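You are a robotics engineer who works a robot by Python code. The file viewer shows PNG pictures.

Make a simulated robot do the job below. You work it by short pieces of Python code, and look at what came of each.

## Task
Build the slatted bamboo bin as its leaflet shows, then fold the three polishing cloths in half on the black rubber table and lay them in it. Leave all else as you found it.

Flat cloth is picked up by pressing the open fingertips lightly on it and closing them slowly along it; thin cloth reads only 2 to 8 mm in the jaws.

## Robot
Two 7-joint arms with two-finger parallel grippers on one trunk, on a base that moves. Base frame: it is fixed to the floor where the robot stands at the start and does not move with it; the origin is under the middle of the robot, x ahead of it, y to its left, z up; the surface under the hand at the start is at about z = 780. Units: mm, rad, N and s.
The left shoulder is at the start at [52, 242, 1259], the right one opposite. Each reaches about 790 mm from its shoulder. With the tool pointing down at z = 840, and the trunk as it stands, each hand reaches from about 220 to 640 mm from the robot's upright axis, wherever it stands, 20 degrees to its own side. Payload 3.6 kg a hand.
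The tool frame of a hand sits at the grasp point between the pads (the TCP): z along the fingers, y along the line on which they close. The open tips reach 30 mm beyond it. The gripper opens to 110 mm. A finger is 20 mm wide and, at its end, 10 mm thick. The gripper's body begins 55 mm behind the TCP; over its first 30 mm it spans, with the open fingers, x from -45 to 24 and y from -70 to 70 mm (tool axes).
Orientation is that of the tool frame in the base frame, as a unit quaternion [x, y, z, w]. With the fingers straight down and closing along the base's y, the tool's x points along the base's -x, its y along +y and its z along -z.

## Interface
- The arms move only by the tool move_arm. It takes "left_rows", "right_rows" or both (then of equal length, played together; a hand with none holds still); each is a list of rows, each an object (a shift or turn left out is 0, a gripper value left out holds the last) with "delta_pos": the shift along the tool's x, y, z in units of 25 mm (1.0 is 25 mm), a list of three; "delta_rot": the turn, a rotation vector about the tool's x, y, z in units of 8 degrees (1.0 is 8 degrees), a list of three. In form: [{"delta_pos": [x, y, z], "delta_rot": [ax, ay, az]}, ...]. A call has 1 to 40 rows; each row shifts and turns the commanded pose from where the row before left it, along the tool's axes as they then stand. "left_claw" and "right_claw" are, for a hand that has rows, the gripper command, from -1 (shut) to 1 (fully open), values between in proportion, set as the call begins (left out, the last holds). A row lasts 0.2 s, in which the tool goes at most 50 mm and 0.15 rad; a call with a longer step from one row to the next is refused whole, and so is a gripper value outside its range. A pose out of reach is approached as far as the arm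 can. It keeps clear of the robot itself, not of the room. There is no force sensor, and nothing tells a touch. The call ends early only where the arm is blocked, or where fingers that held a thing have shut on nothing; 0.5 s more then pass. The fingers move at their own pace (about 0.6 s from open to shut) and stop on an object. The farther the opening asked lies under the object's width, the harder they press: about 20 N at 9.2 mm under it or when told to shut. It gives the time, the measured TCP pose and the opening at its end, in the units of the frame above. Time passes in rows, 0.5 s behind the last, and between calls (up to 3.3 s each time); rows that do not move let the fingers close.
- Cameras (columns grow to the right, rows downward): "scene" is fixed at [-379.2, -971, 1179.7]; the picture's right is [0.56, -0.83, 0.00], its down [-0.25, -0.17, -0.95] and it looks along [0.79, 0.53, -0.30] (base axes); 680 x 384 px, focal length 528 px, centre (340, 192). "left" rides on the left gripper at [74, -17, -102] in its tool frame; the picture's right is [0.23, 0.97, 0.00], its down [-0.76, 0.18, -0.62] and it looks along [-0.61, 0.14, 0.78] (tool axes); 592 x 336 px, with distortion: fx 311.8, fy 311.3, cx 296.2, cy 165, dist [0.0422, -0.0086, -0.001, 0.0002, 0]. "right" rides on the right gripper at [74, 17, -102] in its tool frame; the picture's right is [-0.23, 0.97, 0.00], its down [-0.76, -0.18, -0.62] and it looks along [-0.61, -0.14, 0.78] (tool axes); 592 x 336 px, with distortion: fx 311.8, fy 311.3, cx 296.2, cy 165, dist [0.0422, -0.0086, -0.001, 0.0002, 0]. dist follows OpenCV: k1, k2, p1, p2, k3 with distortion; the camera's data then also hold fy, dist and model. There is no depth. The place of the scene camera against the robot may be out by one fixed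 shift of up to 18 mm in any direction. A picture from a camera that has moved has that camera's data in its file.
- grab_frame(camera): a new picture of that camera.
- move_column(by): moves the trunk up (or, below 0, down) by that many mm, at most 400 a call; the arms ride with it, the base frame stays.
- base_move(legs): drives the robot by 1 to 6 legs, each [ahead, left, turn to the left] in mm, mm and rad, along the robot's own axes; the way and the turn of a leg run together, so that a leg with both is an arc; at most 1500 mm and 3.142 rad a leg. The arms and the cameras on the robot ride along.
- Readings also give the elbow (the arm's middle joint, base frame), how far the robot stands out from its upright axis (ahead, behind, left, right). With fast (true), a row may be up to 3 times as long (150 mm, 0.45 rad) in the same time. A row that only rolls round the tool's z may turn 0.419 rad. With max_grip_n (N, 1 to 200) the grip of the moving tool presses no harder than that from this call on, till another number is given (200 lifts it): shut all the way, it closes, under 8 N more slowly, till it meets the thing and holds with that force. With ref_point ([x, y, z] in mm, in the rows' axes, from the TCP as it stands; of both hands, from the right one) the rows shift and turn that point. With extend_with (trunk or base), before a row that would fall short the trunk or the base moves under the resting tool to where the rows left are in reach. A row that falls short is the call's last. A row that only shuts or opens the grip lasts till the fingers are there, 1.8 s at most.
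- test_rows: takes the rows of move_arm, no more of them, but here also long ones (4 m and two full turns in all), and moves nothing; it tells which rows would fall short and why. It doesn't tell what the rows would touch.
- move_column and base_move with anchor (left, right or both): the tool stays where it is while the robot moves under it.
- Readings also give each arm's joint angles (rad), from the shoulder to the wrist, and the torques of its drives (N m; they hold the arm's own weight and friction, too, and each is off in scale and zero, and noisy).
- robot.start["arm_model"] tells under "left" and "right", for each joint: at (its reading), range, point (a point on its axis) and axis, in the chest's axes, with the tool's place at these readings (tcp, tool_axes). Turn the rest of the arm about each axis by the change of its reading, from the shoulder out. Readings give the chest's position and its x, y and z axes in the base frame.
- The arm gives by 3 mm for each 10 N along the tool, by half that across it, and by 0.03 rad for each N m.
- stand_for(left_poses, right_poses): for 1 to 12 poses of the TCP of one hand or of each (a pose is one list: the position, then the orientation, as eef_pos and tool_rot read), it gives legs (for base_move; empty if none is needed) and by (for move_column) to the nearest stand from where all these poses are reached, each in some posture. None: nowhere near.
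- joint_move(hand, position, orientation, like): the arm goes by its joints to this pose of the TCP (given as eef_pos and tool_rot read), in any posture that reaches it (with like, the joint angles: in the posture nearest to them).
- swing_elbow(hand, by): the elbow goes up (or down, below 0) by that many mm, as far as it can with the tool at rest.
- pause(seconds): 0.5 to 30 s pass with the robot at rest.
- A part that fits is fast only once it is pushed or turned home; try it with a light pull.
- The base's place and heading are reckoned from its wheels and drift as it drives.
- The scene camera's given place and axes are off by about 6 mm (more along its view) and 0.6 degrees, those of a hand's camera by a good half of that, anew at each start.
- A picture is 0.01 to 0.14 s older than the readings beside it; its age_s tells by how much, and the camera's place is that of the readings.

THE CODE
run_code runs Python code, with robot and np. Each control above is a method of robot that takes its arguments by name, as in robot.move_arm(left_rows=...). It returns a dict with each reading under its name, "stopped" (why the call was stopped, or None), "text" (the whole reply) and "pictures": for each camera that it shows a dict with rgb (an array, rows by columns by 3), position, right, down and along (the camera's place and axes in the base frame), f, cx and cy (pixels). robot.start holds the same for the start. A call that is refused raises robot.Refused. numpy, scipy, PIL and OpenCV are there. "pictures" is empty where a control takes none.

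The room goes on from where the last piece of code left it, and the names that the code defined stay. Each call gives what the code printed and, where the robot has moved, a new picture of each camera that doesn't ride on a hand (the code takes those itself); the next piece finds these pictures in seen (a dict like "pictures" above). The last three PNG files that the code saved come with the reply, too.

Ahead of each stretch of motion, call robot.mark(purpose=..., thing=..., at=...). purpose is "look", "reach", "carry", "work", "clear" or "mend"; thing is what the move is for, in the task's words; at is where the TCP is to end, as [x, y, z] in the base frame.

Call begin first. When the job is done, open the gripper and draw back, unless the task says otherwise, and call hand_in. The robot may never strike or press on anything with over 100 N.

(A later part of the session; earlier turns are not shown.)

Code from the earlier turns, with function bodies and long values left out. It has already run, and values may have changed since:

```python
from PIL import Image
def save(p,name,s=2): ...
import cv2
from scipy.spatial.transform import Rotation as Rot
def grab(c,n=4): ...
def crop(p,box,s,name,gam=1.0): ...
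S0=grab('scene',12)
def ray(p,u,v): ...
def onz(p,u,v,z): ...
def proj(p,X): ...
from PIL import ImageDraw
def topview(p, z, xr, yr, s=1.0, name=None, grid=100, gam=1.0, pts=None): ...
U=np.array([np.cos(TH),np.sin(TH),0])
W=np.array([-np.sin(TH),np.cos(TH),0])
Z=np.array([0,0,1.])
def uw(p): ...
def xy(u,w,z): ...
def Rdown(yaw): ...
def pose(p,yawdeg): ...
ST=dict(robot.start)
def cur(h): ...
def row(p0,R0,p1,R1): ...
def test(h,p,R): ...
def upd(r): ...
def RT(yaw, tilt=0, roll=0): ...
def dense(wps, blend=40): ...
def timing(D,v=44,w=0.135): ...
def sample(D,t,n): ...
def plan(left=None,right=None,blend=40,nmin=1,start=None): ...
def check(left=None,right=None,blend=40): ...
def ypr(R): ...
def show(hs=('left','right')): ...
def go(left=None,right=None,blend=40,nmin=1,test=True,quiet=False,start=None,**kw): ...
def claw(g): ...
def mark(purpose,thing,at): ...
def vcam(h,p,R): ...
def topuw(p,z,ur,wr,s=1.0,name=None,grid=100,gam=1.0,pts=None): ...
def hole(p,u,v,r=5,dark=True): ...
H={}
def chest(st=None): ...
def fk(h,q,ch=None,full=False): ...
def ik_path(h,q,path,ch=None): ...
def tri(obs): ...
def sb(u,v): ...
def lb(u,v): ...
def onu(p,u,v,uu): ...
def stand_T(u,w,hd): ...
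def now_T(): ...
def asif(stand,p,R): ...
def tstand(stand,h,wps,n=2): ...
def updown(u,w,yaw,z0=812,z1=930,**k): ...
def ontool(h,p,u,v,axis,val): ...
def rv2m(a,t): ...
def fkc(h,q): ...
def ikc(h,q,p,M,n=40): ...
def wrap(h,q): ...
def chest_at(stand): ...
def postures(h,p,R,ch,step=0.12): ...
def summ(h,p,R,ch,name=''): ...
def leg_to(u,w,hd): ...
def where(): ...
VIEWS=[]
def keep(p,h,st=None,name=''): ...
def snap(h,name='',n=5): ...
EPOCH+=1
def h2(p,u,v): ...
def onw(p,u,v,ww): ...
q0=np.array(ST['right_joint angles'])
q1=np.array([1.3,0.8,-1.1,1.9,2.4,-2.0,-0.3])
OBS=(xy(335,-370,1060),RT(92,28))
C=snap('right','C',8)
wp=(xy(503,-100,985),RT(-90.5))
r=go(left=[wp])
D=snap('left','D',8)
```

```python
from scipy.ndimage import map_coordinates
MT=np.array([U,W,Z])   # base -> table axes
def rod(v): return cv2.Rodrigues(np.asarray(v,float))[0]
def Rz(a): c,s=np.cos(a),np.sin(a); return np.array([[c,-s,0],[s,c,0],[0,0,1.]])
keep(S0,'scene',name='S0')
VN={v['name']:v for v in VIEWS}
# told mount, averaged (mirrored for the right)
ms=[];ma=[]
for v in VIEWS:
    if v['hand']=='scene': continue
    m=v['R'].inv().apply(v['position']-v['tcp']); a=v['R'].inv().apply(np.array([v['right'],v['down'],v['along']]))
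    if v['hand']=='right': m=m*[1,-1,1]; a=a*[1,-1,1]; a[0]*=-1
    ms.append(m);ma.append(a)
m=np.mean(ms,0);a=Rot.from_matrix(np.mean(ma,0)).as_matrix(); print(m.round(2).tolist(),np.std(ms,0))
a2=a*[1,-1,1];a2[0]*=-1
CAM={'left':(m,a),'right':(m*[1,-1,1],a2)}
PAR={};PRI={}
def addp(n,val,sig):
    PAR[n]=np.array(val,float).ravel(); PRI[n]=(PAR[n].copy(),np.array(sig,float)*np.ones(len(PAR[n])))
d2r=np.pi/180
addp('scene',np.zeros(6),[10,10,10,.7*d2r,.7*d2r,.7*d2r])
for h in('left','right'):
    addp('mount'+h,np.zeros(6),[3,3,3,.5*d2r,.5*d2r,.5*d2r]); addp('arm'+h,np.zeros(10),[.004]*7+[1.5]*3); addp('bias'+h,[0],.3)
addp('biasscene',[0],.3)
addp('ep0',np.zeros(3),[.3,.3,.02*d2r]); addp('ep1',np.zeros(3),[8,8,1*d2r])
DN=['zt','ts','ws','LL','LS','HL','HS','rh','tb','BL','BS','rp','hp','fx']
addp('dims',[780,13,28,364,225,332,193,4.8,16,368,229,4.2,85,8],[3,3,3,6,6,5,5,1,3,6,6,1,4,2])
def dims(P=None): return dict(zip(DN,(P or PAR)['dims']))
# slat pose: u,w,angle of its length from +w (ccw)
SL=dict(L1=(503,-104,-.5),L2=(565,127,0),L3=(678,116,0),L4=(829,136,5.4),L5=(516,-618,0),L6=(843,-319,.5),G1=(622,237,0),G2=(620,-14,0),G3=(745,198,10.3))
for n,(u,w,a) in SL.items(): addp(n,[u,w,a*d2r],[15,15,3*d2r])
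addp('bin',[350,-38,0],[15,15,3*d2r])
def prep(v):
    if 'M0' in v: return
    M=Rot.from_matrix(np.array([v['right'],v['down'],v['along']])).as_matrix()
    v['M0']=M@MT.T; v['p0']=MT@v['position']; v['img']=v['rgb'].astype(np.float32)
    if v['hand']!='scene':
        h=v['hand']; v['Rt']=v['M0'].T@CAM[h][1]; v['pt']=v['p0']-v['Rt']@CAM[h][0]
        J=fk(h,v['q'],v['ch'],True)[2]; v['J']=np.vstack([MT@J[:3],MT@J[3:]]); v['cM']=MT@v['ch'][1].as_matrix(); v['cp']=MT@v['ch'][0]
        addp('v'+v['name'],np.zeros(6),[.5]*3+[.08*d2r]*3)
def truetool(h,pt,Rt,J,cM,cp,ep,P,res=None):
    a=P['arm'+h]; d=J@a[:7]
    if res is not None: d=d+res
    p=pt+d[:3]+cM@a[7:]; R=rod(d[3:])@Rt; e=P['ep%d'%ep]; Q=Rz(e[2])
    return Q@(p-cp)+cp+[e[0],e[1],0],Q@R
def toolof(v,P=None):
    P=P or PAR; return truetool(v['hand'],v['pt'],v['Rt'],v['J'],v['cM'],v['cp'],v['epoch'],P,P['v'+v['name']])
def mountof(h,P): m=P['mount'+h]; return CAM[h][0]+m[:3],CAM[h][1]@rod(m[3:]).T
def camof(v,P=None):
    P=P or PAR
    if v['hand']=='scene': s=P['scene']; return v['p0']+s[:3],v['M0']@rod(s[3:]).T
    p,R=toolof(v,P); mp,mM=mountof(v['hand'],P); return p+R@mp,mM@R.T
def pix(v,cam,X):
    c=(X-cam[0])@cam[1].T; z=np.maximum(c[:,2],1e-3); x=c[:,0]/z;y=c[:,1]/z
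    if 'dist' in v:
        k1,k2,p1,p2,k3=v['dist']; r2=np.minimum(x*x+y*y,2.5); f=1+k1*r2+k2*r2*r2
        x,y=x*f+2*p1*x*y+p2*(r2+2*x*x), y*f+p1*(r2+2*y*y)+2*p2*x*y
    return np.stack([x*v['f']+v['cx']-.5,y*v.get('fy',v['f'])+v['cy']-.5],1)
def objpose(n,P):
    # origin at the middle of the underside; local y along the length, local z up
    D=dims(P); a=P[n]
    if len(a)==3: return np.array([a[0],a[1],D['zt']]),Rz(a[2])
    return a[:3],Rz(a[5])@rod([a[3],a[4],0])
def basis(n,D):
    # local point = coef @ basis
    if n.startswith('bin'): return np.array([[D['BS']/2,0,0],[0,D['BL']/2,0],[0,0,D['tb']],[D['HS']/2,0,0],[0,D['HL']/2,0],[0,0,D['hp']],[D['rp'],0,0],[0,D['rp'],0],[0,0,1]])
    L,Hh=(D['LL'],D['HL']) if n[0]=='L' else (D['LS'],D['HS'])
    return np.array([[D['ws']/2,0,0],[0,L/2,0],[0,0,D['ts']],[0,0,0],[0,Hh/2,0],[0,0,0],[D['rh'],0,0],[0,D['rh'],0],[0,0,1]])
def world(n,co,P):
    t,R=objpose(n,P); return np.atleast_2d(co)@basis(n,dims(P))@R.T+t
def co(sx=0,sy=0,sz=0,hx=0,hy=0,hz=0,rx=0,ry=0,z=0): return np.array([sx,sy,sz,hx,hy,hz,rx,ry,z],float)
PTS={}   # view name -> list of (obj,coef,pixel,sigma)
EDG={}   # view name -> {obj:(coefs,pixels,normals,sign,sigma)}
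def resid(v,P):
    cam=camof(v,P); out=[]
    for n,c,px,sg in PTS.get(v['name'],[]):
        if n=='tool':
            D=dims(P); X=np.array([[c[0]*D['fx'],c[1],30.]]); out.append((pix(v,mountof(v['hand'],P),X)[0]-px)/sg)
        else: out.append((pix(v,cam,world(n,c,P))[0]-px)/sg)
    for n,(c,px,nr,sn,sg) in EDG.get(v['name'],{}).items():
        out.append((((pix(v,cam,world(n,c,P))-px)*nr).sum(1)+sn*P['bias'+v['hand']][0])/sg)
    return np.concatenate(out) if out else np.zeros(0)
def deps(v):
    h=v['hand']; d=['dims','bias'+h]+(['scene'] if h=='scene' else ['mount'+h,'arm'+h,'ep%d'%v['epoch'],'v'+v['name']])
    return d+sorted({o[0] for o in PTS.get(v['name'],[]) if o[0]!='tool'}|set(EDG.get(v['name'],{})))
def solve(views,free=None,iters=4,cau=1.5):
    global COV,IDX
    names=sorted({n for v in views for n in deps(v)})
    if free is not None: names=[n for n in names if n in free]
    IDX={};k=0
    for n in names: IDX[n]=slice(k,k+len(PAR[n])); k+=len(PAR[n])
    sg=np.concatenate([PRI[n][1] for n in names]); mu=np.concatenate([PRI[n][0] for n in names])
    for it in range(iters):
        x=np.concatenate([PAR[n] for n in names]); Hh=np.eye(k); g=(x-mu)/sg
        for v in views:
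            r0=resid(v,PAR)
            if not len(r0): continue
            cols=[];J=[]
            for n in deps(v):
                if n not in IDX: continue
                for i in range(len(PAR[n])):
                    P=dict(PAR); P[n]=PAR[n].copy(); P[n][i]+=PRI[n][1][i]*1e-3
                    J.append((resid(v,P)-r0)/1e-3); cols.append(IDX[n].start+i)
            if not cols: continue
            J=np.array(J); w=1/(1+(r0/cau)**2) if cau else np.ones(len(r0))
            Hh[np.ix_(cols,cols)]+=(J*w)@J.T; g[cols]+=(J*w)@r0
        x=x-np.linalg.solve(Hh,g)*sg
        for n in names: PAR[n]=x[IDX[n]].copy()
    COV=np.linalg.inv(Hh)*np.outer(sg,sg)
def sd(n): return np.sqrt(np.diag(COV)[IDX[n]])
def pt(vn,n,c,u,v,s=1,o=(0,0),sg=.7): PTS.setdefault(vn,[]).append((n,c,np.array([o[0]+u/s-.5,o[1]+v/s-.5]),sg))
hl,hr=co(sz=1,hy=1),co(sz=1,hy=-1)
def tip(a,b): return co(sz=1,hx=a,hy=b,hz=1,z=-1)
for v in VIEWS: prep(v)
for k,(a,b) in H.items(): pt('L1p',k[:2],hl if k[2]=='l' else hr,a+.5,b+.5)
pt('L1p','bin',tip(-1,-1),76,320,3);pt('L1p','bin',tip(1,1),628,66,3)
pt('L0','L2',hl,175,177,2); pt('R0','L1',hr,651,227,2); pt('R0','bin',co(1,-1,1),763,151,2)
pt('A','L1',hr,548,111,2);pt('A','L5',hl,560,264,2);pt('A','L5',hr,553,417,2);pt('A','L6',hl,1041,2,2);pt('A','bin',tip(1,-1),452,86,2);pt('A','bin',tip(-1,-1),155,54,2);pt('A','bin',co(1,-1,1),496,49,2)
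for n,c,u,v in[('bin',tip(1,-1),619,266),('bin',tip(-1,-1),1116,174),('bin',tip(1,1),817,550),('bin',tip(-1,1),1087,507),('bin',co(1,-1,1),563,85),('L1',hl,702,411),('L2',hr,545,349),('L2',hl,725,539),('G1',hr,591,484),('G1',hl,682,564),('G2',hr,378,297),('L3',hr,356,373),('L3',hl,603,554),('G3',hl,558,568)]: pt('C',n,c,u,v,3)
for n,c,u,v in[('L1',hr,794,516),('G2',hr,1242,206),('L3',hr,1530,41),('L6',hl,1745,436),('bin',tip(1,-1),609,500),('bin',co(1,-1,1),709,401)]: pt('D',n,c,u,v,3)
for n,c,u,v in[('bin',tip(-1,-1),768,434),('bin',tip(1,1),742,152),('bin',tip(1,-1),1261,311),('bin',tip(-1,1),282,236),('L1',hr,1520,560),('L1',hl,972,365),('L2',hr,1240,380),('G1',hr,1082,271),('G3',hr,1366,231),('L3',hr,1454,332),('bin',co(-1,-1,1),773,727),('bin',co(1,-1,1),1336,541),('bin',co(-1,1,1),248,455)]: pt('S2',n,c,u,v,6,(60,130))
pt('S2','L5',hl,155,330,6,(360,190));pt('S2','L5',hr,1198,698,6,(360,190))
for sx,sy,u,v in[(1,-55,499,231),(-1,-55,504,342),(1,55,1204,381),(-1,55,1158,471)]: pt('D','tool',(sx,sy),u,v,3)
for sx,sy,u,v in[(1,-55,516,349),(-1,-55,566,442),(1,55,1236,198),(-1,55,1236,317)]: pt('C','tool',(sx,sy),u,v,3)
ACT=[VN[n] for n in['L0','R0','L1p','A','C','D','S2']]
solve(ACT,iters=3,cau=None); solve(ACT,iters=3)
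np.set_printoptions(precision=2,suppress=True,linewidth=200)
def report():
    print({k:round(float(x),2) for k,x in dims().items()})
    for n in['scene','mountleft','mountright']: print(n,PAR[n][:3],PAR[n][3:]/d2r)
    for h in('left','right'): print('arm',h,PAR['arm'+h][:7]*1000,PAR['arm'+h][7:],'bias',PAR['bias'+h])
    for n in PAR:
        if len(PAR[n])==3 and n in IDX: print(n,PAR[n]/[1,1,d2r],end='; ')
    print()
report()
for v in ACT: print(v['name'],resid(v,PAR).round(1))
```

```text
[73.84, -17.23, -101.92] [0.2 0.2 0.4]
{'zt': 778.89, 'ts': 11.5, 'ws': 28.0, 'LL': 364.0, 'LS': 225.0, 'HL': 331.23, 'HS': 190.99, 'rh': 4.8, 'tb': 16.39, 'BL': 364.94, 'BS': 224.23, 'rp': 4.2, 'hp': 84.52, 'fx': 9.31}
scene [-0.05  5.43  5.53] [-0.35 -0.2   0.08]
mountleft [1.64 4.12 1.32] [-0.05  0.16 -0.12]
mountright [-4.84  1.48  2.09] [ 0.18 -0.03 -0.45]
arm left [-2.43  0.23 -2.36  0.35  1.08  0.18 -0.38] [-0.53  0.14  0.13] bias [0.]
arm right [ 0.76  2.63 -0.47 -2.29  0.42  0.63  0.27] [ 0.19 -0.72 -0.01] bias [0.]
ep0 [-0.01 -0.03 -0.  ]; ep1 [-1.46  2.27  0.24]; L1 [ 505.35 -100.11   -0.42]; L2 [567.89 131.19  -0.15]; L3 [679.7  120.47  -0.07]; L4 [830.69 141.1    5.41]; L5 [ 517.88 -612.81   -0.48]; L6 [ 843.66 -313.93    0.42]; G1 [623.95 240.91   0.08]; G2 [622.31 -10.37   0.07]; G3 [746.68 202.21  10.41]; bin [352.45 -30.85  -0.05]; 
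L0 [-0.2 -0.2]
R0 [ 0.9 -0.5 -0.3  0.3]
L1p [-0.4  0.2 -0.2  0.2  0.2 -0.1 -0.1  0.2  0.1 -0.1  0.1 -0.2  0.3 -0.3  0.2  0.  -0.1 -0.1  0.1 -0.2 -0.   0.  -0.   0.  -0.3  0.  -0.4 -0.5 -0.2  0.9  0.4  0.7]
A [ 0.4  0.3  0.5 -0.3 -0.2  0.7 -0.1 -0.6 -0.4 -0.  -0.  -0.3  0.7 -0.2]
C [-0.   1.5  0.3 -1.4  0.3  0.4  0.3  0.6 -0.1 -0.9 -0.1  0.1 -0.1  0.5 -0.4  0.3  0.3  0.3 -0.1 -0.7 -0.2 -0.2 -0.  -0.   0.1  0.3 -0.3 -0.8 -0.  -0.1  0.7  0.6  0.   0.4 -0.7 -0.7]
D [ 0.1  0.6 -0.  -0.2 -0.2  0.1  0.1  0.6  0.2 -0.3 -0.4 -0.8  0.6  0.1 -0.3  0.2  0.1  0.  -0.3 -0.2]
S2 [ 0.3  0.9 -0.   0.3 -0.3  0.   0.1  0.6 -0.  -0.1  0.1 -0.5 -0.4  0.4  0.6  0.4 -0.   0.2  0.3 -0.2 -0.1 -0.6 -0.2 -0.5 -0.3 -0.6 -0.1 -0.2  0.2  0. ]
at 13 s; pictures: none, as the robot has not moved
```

```python
def boxes_hand(p,R,gap):
    # (centre,R,half) in table axes
    g=gap/2; out=[]
    for c,hf in[((0,0,-78),(24,58,24)),((-35,0,-80),(12,35,22)),((0,0,-170),(38,38,70)),((0,g+5.5,18),(10.5,6,13)),((0,-g-5.5,18),(10.5,6,13)),((0,g+7.5,-20),(11,8.5,30)),((0,-g-7.5,-20),(11,8.5,30)),((0,g+3,-50),(14,14,10)),((0,-g-3,-50),(14,14,10))]:
        out.append((p+R@np.array(c,float),R,np.array(hf,float)))
    return out
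def hit(o,X,b,pad=0):
    c,R,hf=b; a=(o-c)@R; d=(X-o)@R; hf=hf+pad
    with np.errstate(divide='ignore',invalid='ignore'):
        t1=(-hf-a)/d;t2=(hf-a)/d
    lo=np.minimum(t1,t2).max(1);hi=np.maximum(t1,t2).min(1)
    return (lo<hi)&(lo<0.995)&(hi>0)&(lo>0)
def objboxes(n,P):
    D=dims(P);t,R=objpose(n,P)
    if n.startswith('bin'):
        return [(t+R@[0,0,D['tb']/2],R,np.array([D['BS']/2,D['BL']/2,D['tb']/2]))]+[(t+R@[a*D['HS']/2,b*D['HL']/2,D['tb']+D['hp']/2],R,np.array([4,4,D['hp']/2])) for a in(1,-1) for b in(1,-1)]
    return [(t+R@[0,0,D['ts']/2],R,np.array([D['ws']/2,(D['LL'] if n[0]=='L' else D['LS'])/2,D['ts']/2]))]
LEAF=(np.array([637,-362,912.]),rod([0,np.radians(27),0]),np.array([4,205,150.]))
def handnow(h,st=None,P=None,ep=None):
    st=st or ST; P=P or PAR; ch=chest(st); J=fk(h,st[h+'_joint angles'],ch,True)[2]
    return truetool(h,MT@np.array(st[h+'_eef_pos']),MT@Rot.from_quat(st[h+'_tool_rot']).as_matrix(),np.vstack([MT@J[:3],MT@J[3:]]),MT@ch[1].as_matrix(),MT@ch[0],EPOCH if ep is None else ep,P)
def edges(v,objs,others=(),rng=2.0,step=5,thr=10,parts=None):
    cam=camof(v); o=cam[0]; D=dims(); res={}
    occ=[('leaf',LEAF)]+[(n,b) for n in list(objs)+list(others) for b in objboxes(n,PAR)]
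    if v['hand']!='scene': occ+=[('hand',b) for b in boxes_hand(*toolof(v),v['gap'])]
    for hh in v.get('hands',[]): occ+=[('hand',b) for b in boxes_hand(*hh)]
    for n in objs:
        t,R=objpose(n,PAR); ol=(o-t)@R; B=basis(n,D); cs=[];ts=[];kinds=[]
        def seg(c0,c1,kind,mg=3):
            a,b=pix(v,cam,world(n,np.array([c0,c1]),PAR)); L=min(np.linalg.norm(a-b),600); k=int(max(1,(L-2*mg)/step)); 
            if L<2*mg: return
            for f in (np.linspace(mg/L,1-mg/L,k+1)): cs.append(c0+(c1-c0)*f); ts.append((c1-c0)*1e-3); kinds.append(kind)
        for s in(1,-1):
            z=0 if s*ol[0]>B[0,0] else 1; seg(co(s,-1,z),co(s,1,z),'side')
            z=0 if s*ol[1]>B[1,1] else 1; seg(co(-1,s,z),co(1,s,z),'end',2)
        if n.startswith('bin'):
            for a in(1,-1):
                for b in(1,-1):
                    d=ol[:2]-[a*B[3,0],b*B[4,1]]; d/=np.linalg.norm(d)
                    for s in(1,-1): seg(co(0,0,1,a,b,.1,-s*d[1],s*d[0]),co(0,0,1,a,b,.8,-s*d[1],s*d[0]),'peg',1)
        else:
            for b in(1,-1):
                for an in np.arange(0,2*np.pi,np.pi/5): cs.append(co(0,0,1,0,b,0,np.cos(an),np.sin(an))); ts.append(co(rx=-np.sin(an),ry=np.cos(an))*1e-2); kinds.append('hole')
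        if not cs: continue
        cs=np.array(cs);kinds=np.array(kinds); X=world(n,cs,PAR); px=pix(v,cam,X); tg=pix(v,cam,world(n,cs+np.array(ts),PAR))-px; tg/=np.linalg.norm(tg,axis=1,keepdims=True)+1e-12
        nr=np.stack([-tg[:,1],tg[:,0]],1); Hh,Ww=v['img'].shape[:2]; dep=(X-o)@cam[1][2]
        ok=(px[:,0]>4)&(px[:,0]<Ww-5)&(px[:,1]>4)&(px[:,1]<Hh-5)&(dep>30)&(np.linalg.norm(X-o,axis=1)<dep*1.6)
        for m,b in occ:
            if m==n:
                if b[2][0]<5: ok&=~(hit(o,X,b,3)&(kinds!='peg'))
            else: ok&=~hit(o,X,b,1.5 if m=='hand' else 2.5)
        if parts: ok&=np.isin(kinds,parts)
        if v['hand']=='scene':
            x,y=px.T; ok&=~((x>467-y*.073)&(x<520-y*.1))&~(x>628-y*.155)&~((x<96)&(y<235))
        rpx=D['rh']*v['f']/np.linalg.norm(X-o,axis=1)*np.abs(ol[2])/np.linalg.norm(X-o,axis=1)
        ok&=(kinds!='hole')|(rpx>2.0)
        ss=np.arange(-rng-1.5,rng+1.51,.25); out=[]
        for i in np.where(ok)[0]:
            tt=[0] if kinds[i]=='hole' else ([-.7,0,.7] if kinds[i]=='end' else [-2,-1,0,1,2])
            G=px[i]+ss[:,None,None]*nr[i]+np.array(tt)[None,:,None]*tg[i]
            pr=cv2.remap(v['img'],G[...,0].astype(np.float32),G[...,1].astype(np.float32),cv2.INTER_CUBIC).mean(1)
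            gr=pr[4:]-pr[:-4]; s2=ss[2:-2]; mag=np.linalg.norm(gr,axis=1)
            pk=[j for j in range(1,len(mag)-1) if mag[j]>=mag[j-1] and mag[j]>mag[j+1] and abs(s2[j])<=rng and mag[j]>thr]
            if not pk: continue
            j=max(pk,key=lambda j:mag[j]*np.exp(-.5*(s2[j]/rng)**2))
            gp=gr@gr[j]/mag[j]; a0,a1=max(0,j-4),min(len(gp),j+5); w=np.clip(gp[a0:a1]-.5*mag[j],0,None); s=(w*s2[a0:a1]).sum()/w.sum()
            lum=gr[j].sum()/np.sqrt(3)/mag[j]
            out.append((i,s,-lum,.6 if mag[j]>30 else 1.))
        if out:
            i=np.array([a[0] for a in out]); s,sn,sg=np.array([a[1:] for a in out]).T
            res[n]=(cs[i],px[i]+nr[i]*s[:,None],nr[i],sn,sg)
    EDG[v['name']]=res
def overlay(v,name,box=None,s=3,objs=None):
    Hh,Ww=v['rgb'].shape[:2]; box=box or (0,0,Ww,Hh)
    im=Image.fromarray(v['rgb']).crop(box); im=im.resize((im.width*s,im.height*s),Image.BICUBIC); d=ImageDraw.Draw(im); cam=camof(v)
    def P2(q): return ((q[0]+.5-box[0])*s,(q[1]+.5-box[1])*s)
    for n,(c,px,nr,sn,sg) in EDG.get(v['name'],{}).items():
        e=((pix(v,cam,world(n,c,PAR))-px)*nr).sum(1)
        for q,ee in zip(px,e):
            x,y=P2(q); d.ellipse([x-1.5,y-1.5,x+1.5,y+1.5],fill=(0,120,255) if abs(ee)<.6 else (255,0,0))
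    for n in objs or []:
        cs=np.array([co(a,b,1) for a,b in[(1,1),(1,-1),(-1,-1),(-1,1),(1,1)]])
        cs=np.concatenate([np.linspace(cs[i],cs[i+1],20) for i in range(4)]); X=world(n,cs,PAR); ok=(X-cam[0])@cam[1][2]>30
        for q in pix(v,cam,X)[ok]: x,y=P2(q); d.ellipse([x-1,y-1,x+1,y+1],fill=(255,0,255))
        cs=[tip(a,b) for a in(1,-1) for b in(1,-1)] if n.startswith('bin') else [hl,hr]
        for q in pix(v,cam,world(n,np.array(cs),PAR)): x,y=P2(q); d.line([x-5,y,x+5,y],fill=(255,0,255)); d.line([x,y-5,x,y+5],fill=(255,0,255))
    im.save(name)
ALL=list(SL)+['bin']
for rng in(2.5,1.5,1.2):
    for v in ACT: edges(v,ALL,rng=rng)
    solve(ACT,iters=3,cau=1.0)
report()
for v in ACT: r=resid(v,PAR); print(v['name'],len(r),np.median(np.abs(r)).round(2))
overlay(VN['D'],'a.png');overlay(VN['C'],'b.png');overlay(VN['S2'],'c.png',(80,140,340,270),7)
```

```text
{'zt': 780.81, 'ts': 11.47, 'ws': 25.53, 'LL': 362.41, 'LS': 222.77, 'HL': 330.61, 'HS': 191.29, 'rh': 4.74, 'tb': 18.99, 'BL': 360.92, 'BS': 223.61, 'rp': 3.52, 'hp': 80.58, 'fx': 9.34}
scene [7.23 3.94 9.82] [-0.36 -0.03  0.27]
mountleft [1.47 3.41 1.06] [-0.21  0.27 -0.27]
mountright [-3.95  0.9   2.04] [-0.01 -0.31 -0.53]
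arm left [-1.47 -1.01 -1.33  1.51  1.42  2.33  0.96] [-0.26 -0.01 -0.55] bias [0.1]
arm right [ 4.02  4.79 -0.51 -1.05 -1.48 -0.83 -0.16] [-0.47 -0.43  0.06] bias [0.15]
ep0 [-0.03 -0.03 -0.  ]; ep1 [1.2  4.05 0.2 ]; L1 [508.23 -99.98  -0.27]; L2 [569.62 131.14   0.11]; L3 [681.17 120.33   0.1 ]; L4 [832.   140.72   5.6 ]; L5 [ 522.36 -611.83   -0.31]; L6 [ 849.22 -313.19    1.28]; G1 [626.36 240.37  -0.59]; G2 [624.34 -10.3    0.35]; G3 [748.02 201.94  10.64]; bin [354.37 -31.99   0.17]; 
L0 75 0.12
R0 186 0.2
L1p 561 0.13
A 195 0.19
C 324 0.13
D 345 0.14
S2 359 0.18
at 13 s; pictures: a.png, b.png, c.png
```

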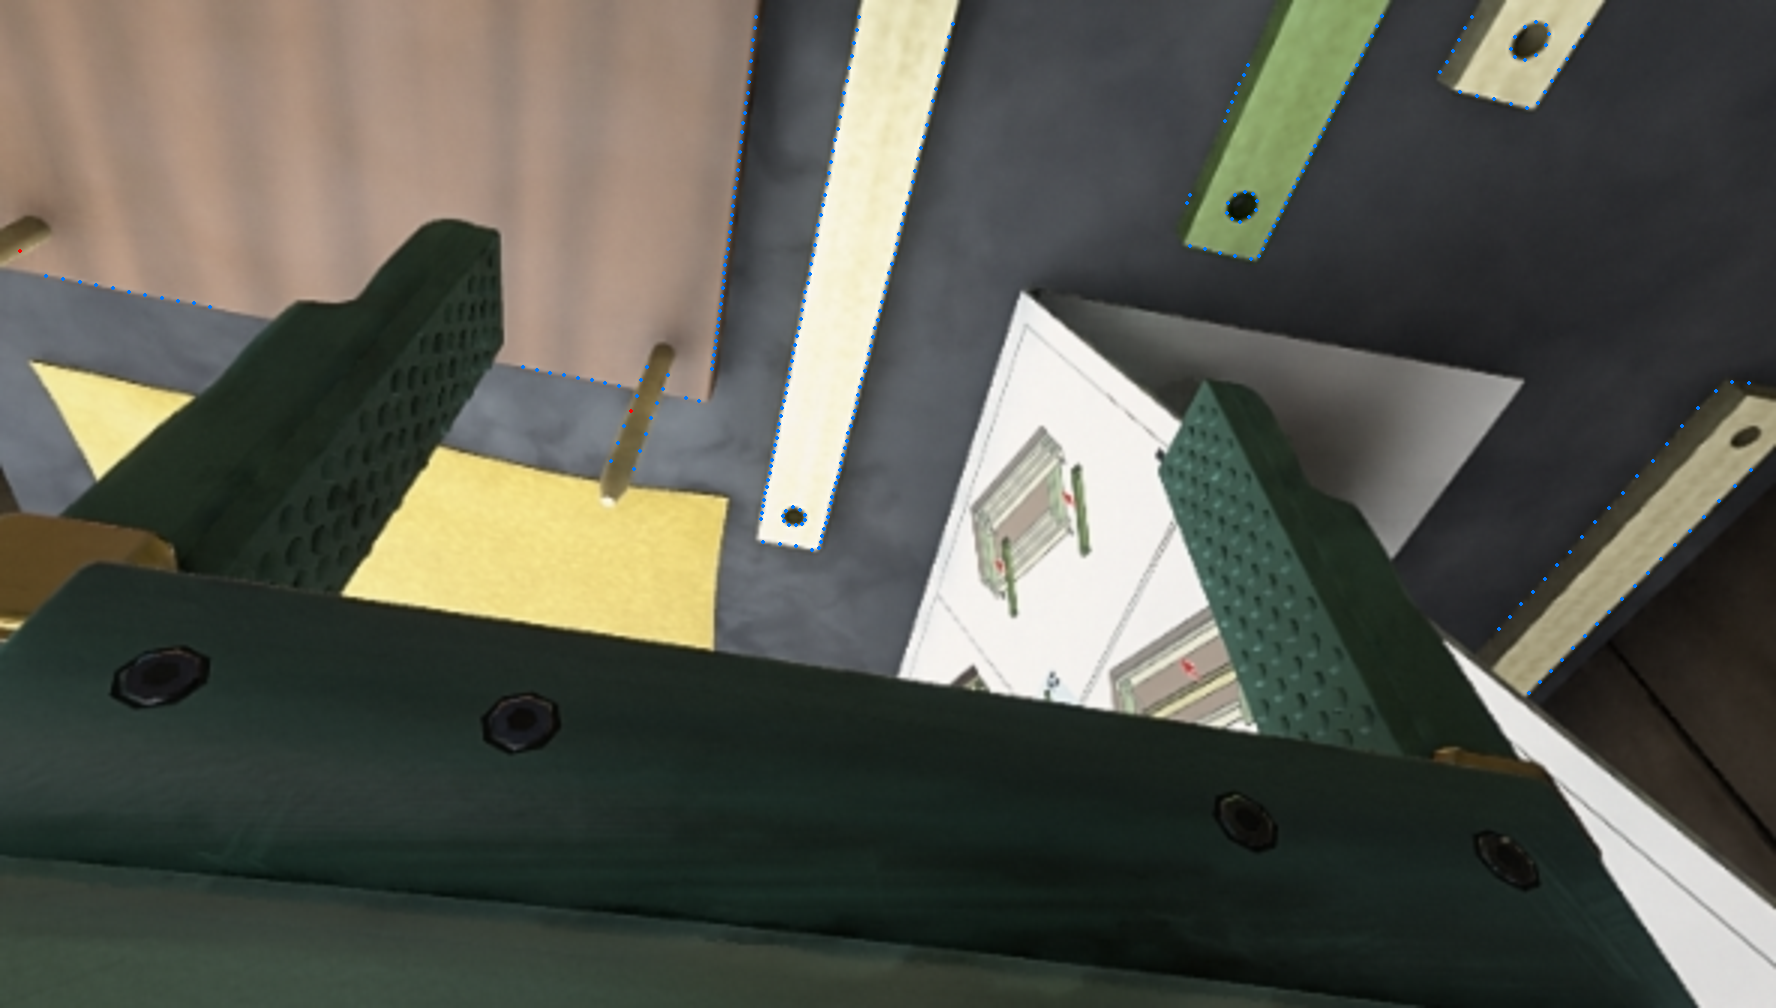

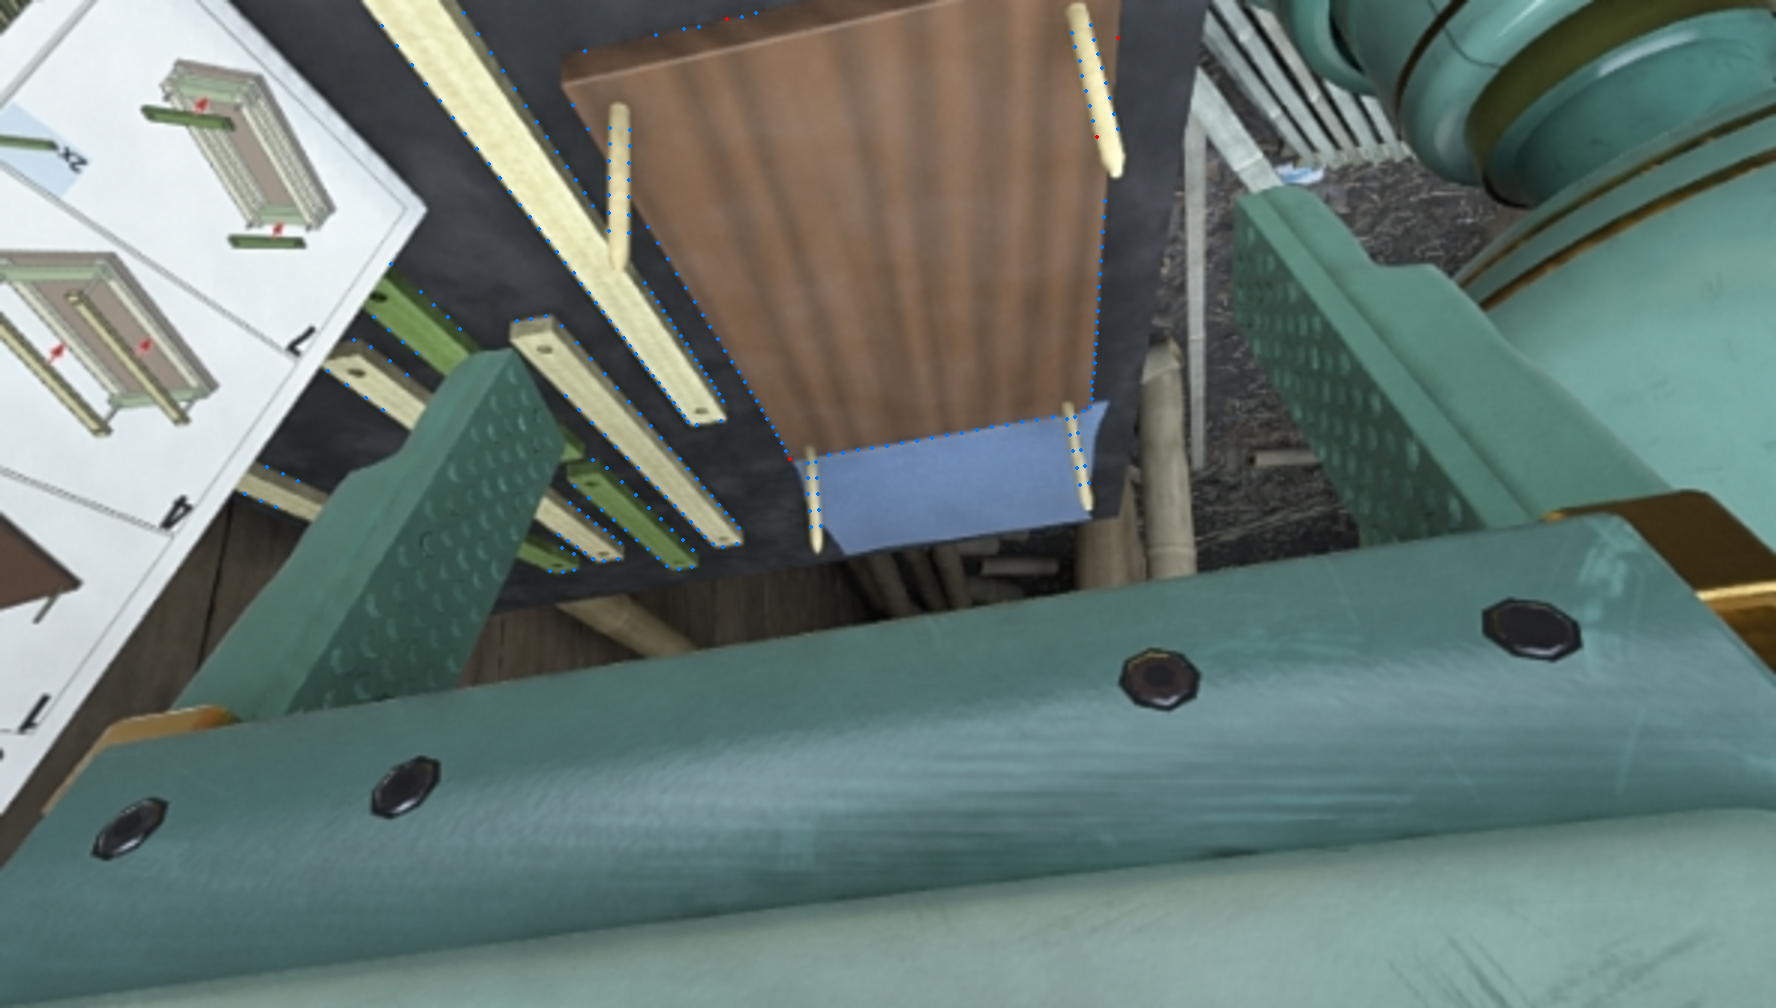

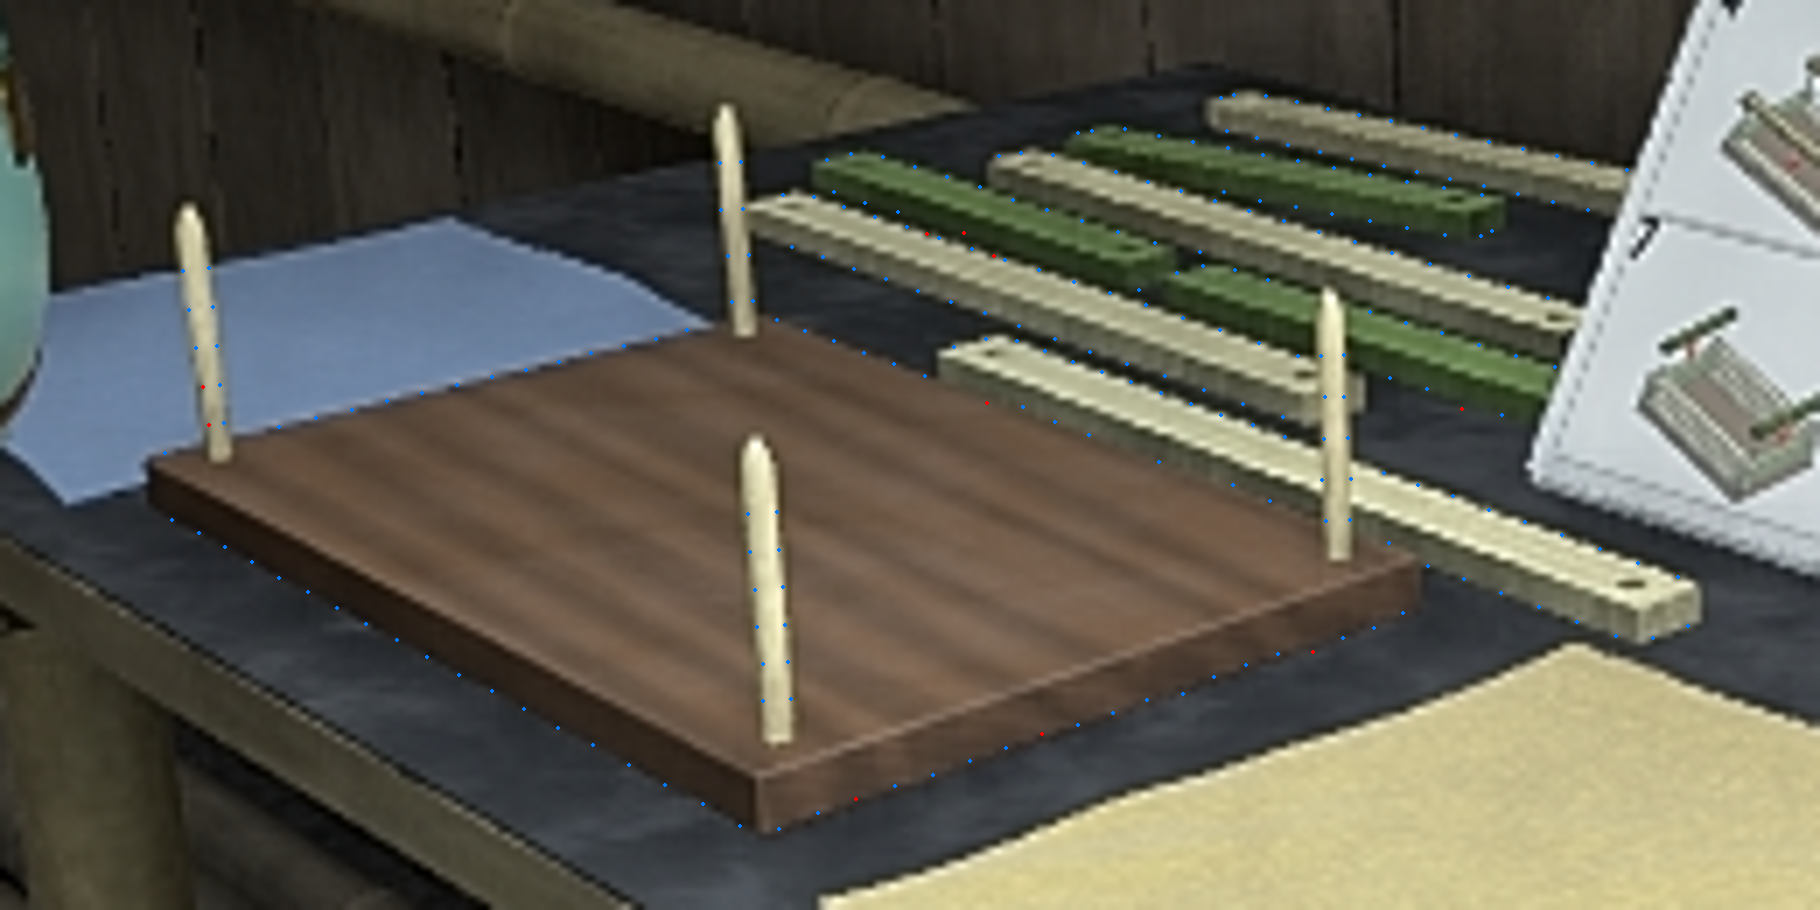

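```python
import inspect
src_edges_note='board: only top edges'
_old_edges=edges
def edges(v,objs,others=(),**k):
    _old_edges(v,objs,others,**k)
    for n in list(EDG[v['name']]):
        if n.startswith('bin'):
            e=EDG[v['name']][n]; ok=e[0][:,2]>0.5
            if ok.any(): EDG[v['name']][n]=tuple(a[ok] for a in e)
            else: del EDG[v['name']][n]
for a,b,u,v in[(-1,-1,788,690),(1,-1,1269,535),(-1,1,308,451),(1,1,758,344)]: pt('S2','bin',co(0,0,1,a,b),u,v,6,(60,130),.5)
for rng in(1.5,1.2):
    for v in ACT: edges(v,ALL,rng=rng)
    solve(ACT,iters=3,cau=1.0)
report()
def Rtab(yaw,tilt=0,roll=0): return MT@RT(yaw,tilt,roll).as_matrix()
def told(h,P,R,via=None):
    # true pose (table axes) -> pose to command (base axes)
    P=np.array(P,float); p=P.copy(); Rt=R.copy(); ch=chest()
    D=dense([cur(h)]+list(via or [])+[(MT.T@p,Rot.from_matrix(MT.T@Rt))]); path=[d[:2] for d in D[::max(1,len(D)//14)]]+[D[-1][:2]]
    q=ik_path(h,ST[h+'_joint angles'],path)[-1][0]; J=fk(h,q,ch,True)[2]; J=np.vstack([MT@J[:3],MT@J[3:]])
    for i in range(3):
        a,b=truetool(h,p,Rt,J,MT@ch[1].as_matrix(),MT@ch[0],EPOCH,PAR); p=p+P-a; Rt=R@b.T@Rt
    return MT.T@p,Rot.from_matrix(MT.T@Rt)
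def up(wp,dz,f=1.): return (wp[0]+Z*dz,wp[1],f)
def grip(h,c=-1.,n=1,**kw):
    r=upd(robot.move_arm(**{h+'_rows':[dict(delta_pos=[0,0,0],delta_rot=[0,0,0])]*n,h+'_claw':c},**kw)); print('gap',ST[h+'_finger_gap'],r['stopped']); return r
def grasp_pose(h,n,yaw0,off=0,clear=2.5,via=None):
    t,R=objpose(n,PAR); yaw=yaw0+np.degrees(PAR[n][2])
    return told(h,t+R@[0,off,0]+Z*(30+clear),Rtab(yaw),via)
g=grasp_pose('left','L1',-90); print(uw(g[0]),ypr(g[1]))
mark('reach','long slat',g[0])
r=go(left=[up(g,70),up(g,0,.6)],left_claw=claw(46))
E=snap('left','E'); save(E,'a.png')
print(handnow('left')[0],objpose('L1',PAR)[0])
```

```text
{'zt': 779.53, 'ts': 11.52, 'ws': 25.63, 'LL': 363.09, 'LS': 223.39, 'HL': 331.36, 'HS': 191.93, 'rh': 4.72, 'tb': 17.67, 'BL': 365.32, 'BS': 225.28, 'rp': 3.52, 'hp': 82.62, 'fx': 9.36}
scene [5.23 1.2  8.72] [-0.39 -0.11  0.31]
mountleft [1.47 3.54 1.02] [-0.18  0.28 -0.24]
mountright [-3.81  1.25  1.62] [ 0.05 -0.28 -0.49]
arm left [-2.29 -0.12 -1.57  0.57  1.75  1.9   0.58] [-0.35 -0.09 -0.32] bias [0.08]
arm right [ 3.05  5.03 -1.57  0.15 -1.46  0.08 -0.06] [-0.29 -0.28  0.18] bias [0.14]
ep0 [-0.02 -0.02 -0.  ]; ep1 [0.95 1.75 0.27]; L1 [ 507.85 -100.26   -0.24]; L2 [569.3  130.94   0.13]; L3 [681.02 120.33   0.13]; L4 [831.91 141.01   5.61]; L5 [ 522.54 -613.33   -0.22]; L6 [ 849.03 -313.78    1.28]; G1 [626.07 240.85  -0.54]; G2 [624.16 -10.56   0.36]; G3 [747.91 202.14  10.66]; bin [353.7  -32.27   0.25]; 
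[ 508.75 -104.2   813.54] yaw -90.51 tilt -0.06 roll -0.21
rows 6 t 15.0
left uw [ 508.17 -103.38  813.4 ] yaw -90.45 tilt -0.41 roll -0.05 gap 46.5 elbow [ 347.17  133.22 1044.  ] q [0.826, 0.309, -0.949, 1.197, 1.318, -1.829, 0.042]
   err [-0.58  0.81 -0.14] [0.37, 0.1, 0.06]
[507.26 -99.45 811.89] [ 507.85 -100.26  779.53]
at 15 s; pictures: scene, a.png
```

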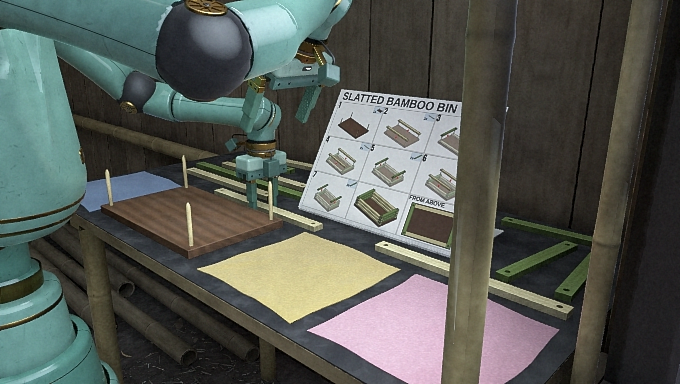

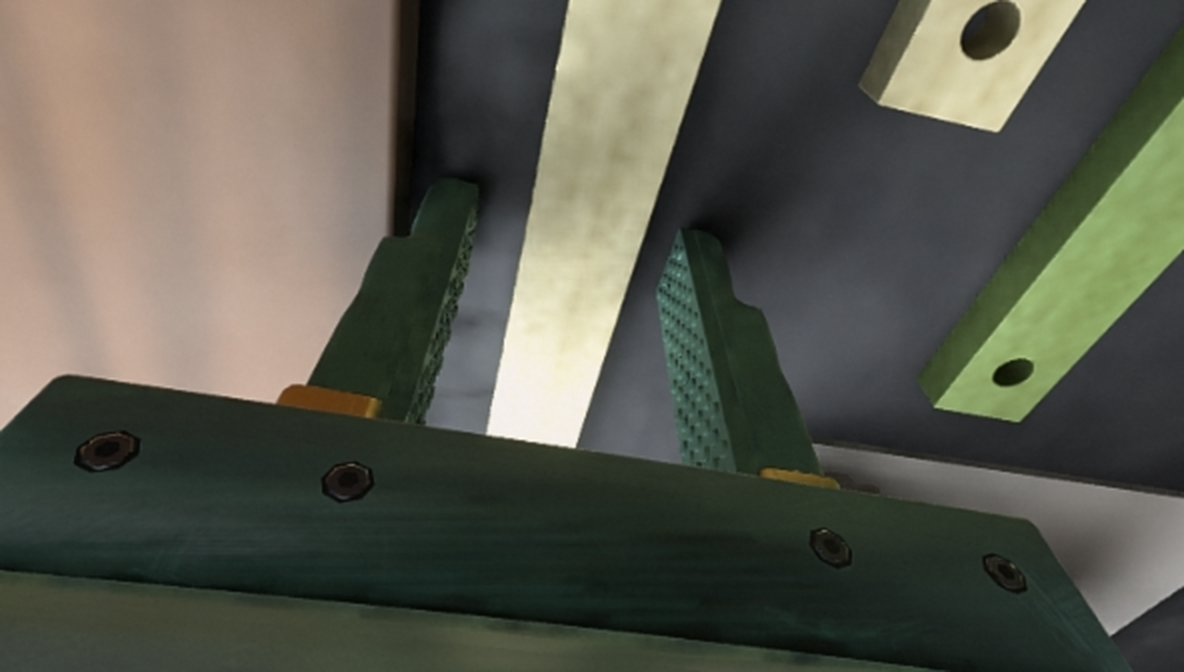

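```python
import time
VN.update({v['name']:v for v in VIEWS})
def addviews(vs,objs,others=(),rngs=(4,2,1.2),free=None,keepv=True):
    for v in vs: prep(v); VN[v['name']]=v
    loc={'v'+v['name'] for v in vs if v['hand']!='scene'}|set(free or [])
    for rng in rngs:
        for v in vs: edges(v,objs,others,rng=rng)
        solve(vs,free=loc,iters=3,cau=rng)
    for v in vs:
        r=resid(v,PAR); print(v['name'],len(r),'med %.2f'%np.median(np.abs(r)) if len(r) else '',PAR['v'+v['name']]/([1]*3+[d2r]*3) if v['hand']!='scene' else '')
    if keepv: ACT.extend(vs)
t0=time.time()
addviews([E],ALL); solve(ACT,iters=3,cau=1.); edges(E,ALL,rng=1.2); solve(ACT,iters=2,cau=1.); report(); print(time.time()-t0)
HELD={}
def take(h,n,v):
    p,R=toolof(v); t,Q=objpose(n,PAR); rel=R.T@(t-p); Qr=R.T@Q
    print('in hand before closing',rel,Rot.from_matrix(Qr).as_euler('xyz',degrees=True))
    # the jaws centre the slat and square it
    ln=Qr[:,1].copy(); ln[1]=0; ln/=np.linalg.norm(ln); wd=np.array([0,np.sign(Qr[1,0]),0]); rel[1]=0
    HELD[h]=dict(n=n,t=rel,R=np.array([wd,ln,np.cross(wd,ln)]).T); ALL.remove(n)
BIN='bin'
def seat(side,z):
    t,R=objpose(BIN,PAR); D=dims()
    c=dict(near=[-D['HS']/2,0,0],far=[D['HS']/2,0,0],left=[0,D['HL']/2,0],right=[0,-D['HL']/2,0])[side]
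    p=t+R@c; p[2]=z
    return p,R
def place_pose(h,side,z,yaw0,via=None):
    t,R=seat(side,z); Hd=HELD[h]; best=None
    for k in ([0,2] if side in('near','far') else [1,3]):
        Q=R@Rz(k*np.pi/2); Rt=Q@Hd['R'].T; e=np.linalg.norm(Rt-Rtab(yaw0))
        if best is None or e<best[0]: best=(e,Rt)
    Rt=best[1]; return told(h,t-Rt@Hd['t'],Rt,via)
def ztip(): D=dims(); return D['zt']+D['tb']+D['hp']
take('left','L1',E)
mark('reach','long slat',cur('left')[0]); grip('left')
c=cur('left'); hv=place_pose('left','near',ztip()+7,-90); print(uw(hv[0]),ypr(hv[1]))
mark('carry','long slat',place_pose('left','near',dims()['zt']+dims()['tb'],-90)[0])
r=go(left=[up(c,135,.8),up(hv,22),up(hv,0,.5)],blend=25)
```

```text
E 163 med 0.30 [-0.53  0.74  0.5   0.02  0.01 -0.19]
{'zt': 779.02, 'ts': 11.54, 'ws': 25.71, 'LL': 363.31, 'LS': 223.65, 'HL': 331.6, 'HS': 192.08, 'rh': 4.8, 'tb': 17.68, 'BL': 365.55, 'BS': 225.54, 'rp': 3.53, 'hp': 82.71, 'fx': 9.38}
scene [3.95 1.07 8.53] [-0.4  -0.12  0.27]
mountleft [1.72 3.65 0.95] [-0.14  0.21 -0.21]
mountright [-3.65  1.68  1.09] [ 0.08 -0.26 -0.46]
arm left [-2.69 -0.68 -2.4  -0.16  0.22  1.68 -0.03] [-0.43 -0.13  0.02] bias [0.07]
arm right [ 2.1   4.63 -1.29 -0.08 -1.97  0.11 -0.35] [-0.19 -0.25 -0.02] bias [0.12]
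ep0 [-0.02 -0.02 -0.  ]; ep1 [0.65 1.91 0.27]; L1 [ 507.61 -100.15   -0.26]; L2 [569.17 130.57   0.04]; L3 [681.05 120.57   0.11]; L4 [832.01 141.13   5.57]; L5 [ 522.08 -613.57   -0.24]; L6 [ 848.9  -313.93    1.23]; G1 [626.13 241.12  -0.58]; G2 [624.09 -10.34   0.33]; G3 [748.02 202.32  10.62]; bin [353.37 -32.08   0.22]; 
1.477257251739502
in hand before closing [-1.49  1.22 32.62] [179.51   0.24  89.99]
gap 25.2 None
[259.13 -34.68 919.89] yaw -89.98 tilt -0.38 roll -0.30
rows 12 t 19.4
left uw [259.61 -34.23 920.4 ] yaw -89.88 tilt -0.36 roll -0.46 gap 25.2 elbow [ 340.49  236.38 1057.2 ] q [0.768, 0.649, -1.321, 2.396, 1.696, -2.321, 1.23]
   err [0.48 0.44 0.51] [-0.05, -0.16, 0.1]
at 19 s; pictures: scene
```

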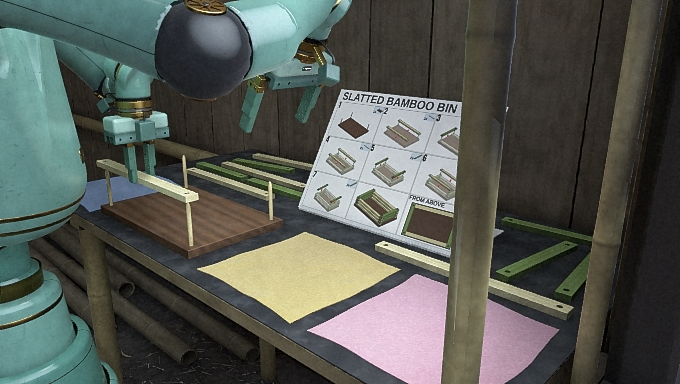

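```python
CNT=[0]
PLACED=[]
def held_obj(h,p,R,sig=None):
    Hd=HELD[h]; t=p+R@Hd['t']; Q=R@Hd['R']; a=np.arctan2(Q[1,0],Q[0,0]); e=cv2.Rodrigues(Rz(-a)@Q)[0].ravel()
    CNT[0]+=1; n=Hd['n'][0]+'h%d'%CNT[0]; addp(n,[*t,e[0],e[1],a+e[2]],sig or [2.5,2.5,2.5,.8*d2r,.8*d2r,.5*d2r]); return n
def measure(h,side,cams=('left','right','scene'),pic=True,rngs=(4,2.5,1.5,1.2),freebin=True):
    global BIN,LASTV,LASTN
    CNT[0]+=1; vs=[snap(c,'%s%d'%(c[0],CNT[0]),8 if c=='scene' else 4) for c in cams]
    for v in vs: prep(v); VN[v['name']]=v
    own=[v for v in vs if v['hand']==h][0]
    for v in vs: v['hands']=[handnow(x)+(ST[x+'_finger_gap'],) for x in('left','right') if x!=v['hand']]
    n=held_obj(h,*toolof(own)); n0=PAR[n].copy(); b0=PAR[BIN].copy()
    if freebin:
        CNT[0]+=1; BIN='bin%d'%CNT[0]; addp(BIN,b0,[.7,.7,.15*d2r])
    objs=[a for a in ALL if not a.startswith('bin')]+[BIN,n]
    loc={'v'+v['name'] for v in vs if v['hand']!='scene'}|{n}|({BIN} if freebin else set())
    for rng in rngs:
        for v in vs: edges(v,objs,PLACED,rng=rng)
        solve(vs,free=loc,iters=3,cau=rng)
    print('points',[(v['name'],len(EDG[v['name']].get(n,[[]])[0]),len(EDG[v['name']].get(BIN,[[]])[0]),round(float(np.median(np.abs(resid(v,PAR)))),2)) for v in vs])
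    print('slat - predicted',(PAR[n]-n0)/([1]*3+[d2r]*3),'sd',sd(n)/([1]*3+[d2r]*3),'bin moved',(PAR[BIN]-b0)/[1,1,d2r])
    hs=world(n,np.array([co(hy=1),co(hy=-1)]),PAR); pg=world(BIN,np.array([tip(a,b) for a in(1,-1) for b in(1,-1)]),PAR)+Z
    for x in hs:
        q=pg[np.argmin(np.linalg.norm((pg-x)[:,:2],axis=1))]; print('  hole - peg tip',x-q)
    print('  slat roll %.2f'%np.degrees(PAR[n][4]))
    LASTV,LASTN=vs,n
    if pic:
        for v,f in zip(vs,'abc'):
            if v['hand']=='scene': overlay(v,f+'.png',(80,135,320,265),6,[n])
            else: overlay(v,f+'.png',(60,0,532,250),2 if v['hand']==h else 3,[n])
    return n,vs
n,vs=measure('left','near')
```

```text
points [('l1', 32, 64, 0.06), ('r1', 40, 83, 0.1), ('s1', 35, 68, 0.12)]
slat - predicted [-0.32  0.39  0.44  0.19  0.49  0.03] sd [0.25 0.67 0.24 0.11 0.65 0.08] bin moved [0.07 0.21 0.01]
  hole - peg tip [-0.27  1.06  8.34]
  hole - peg tip [0.46 1.06 7.1 ]
  slat roll 0.35
at 19 s; pictures: a.png, b.png, c.png
```

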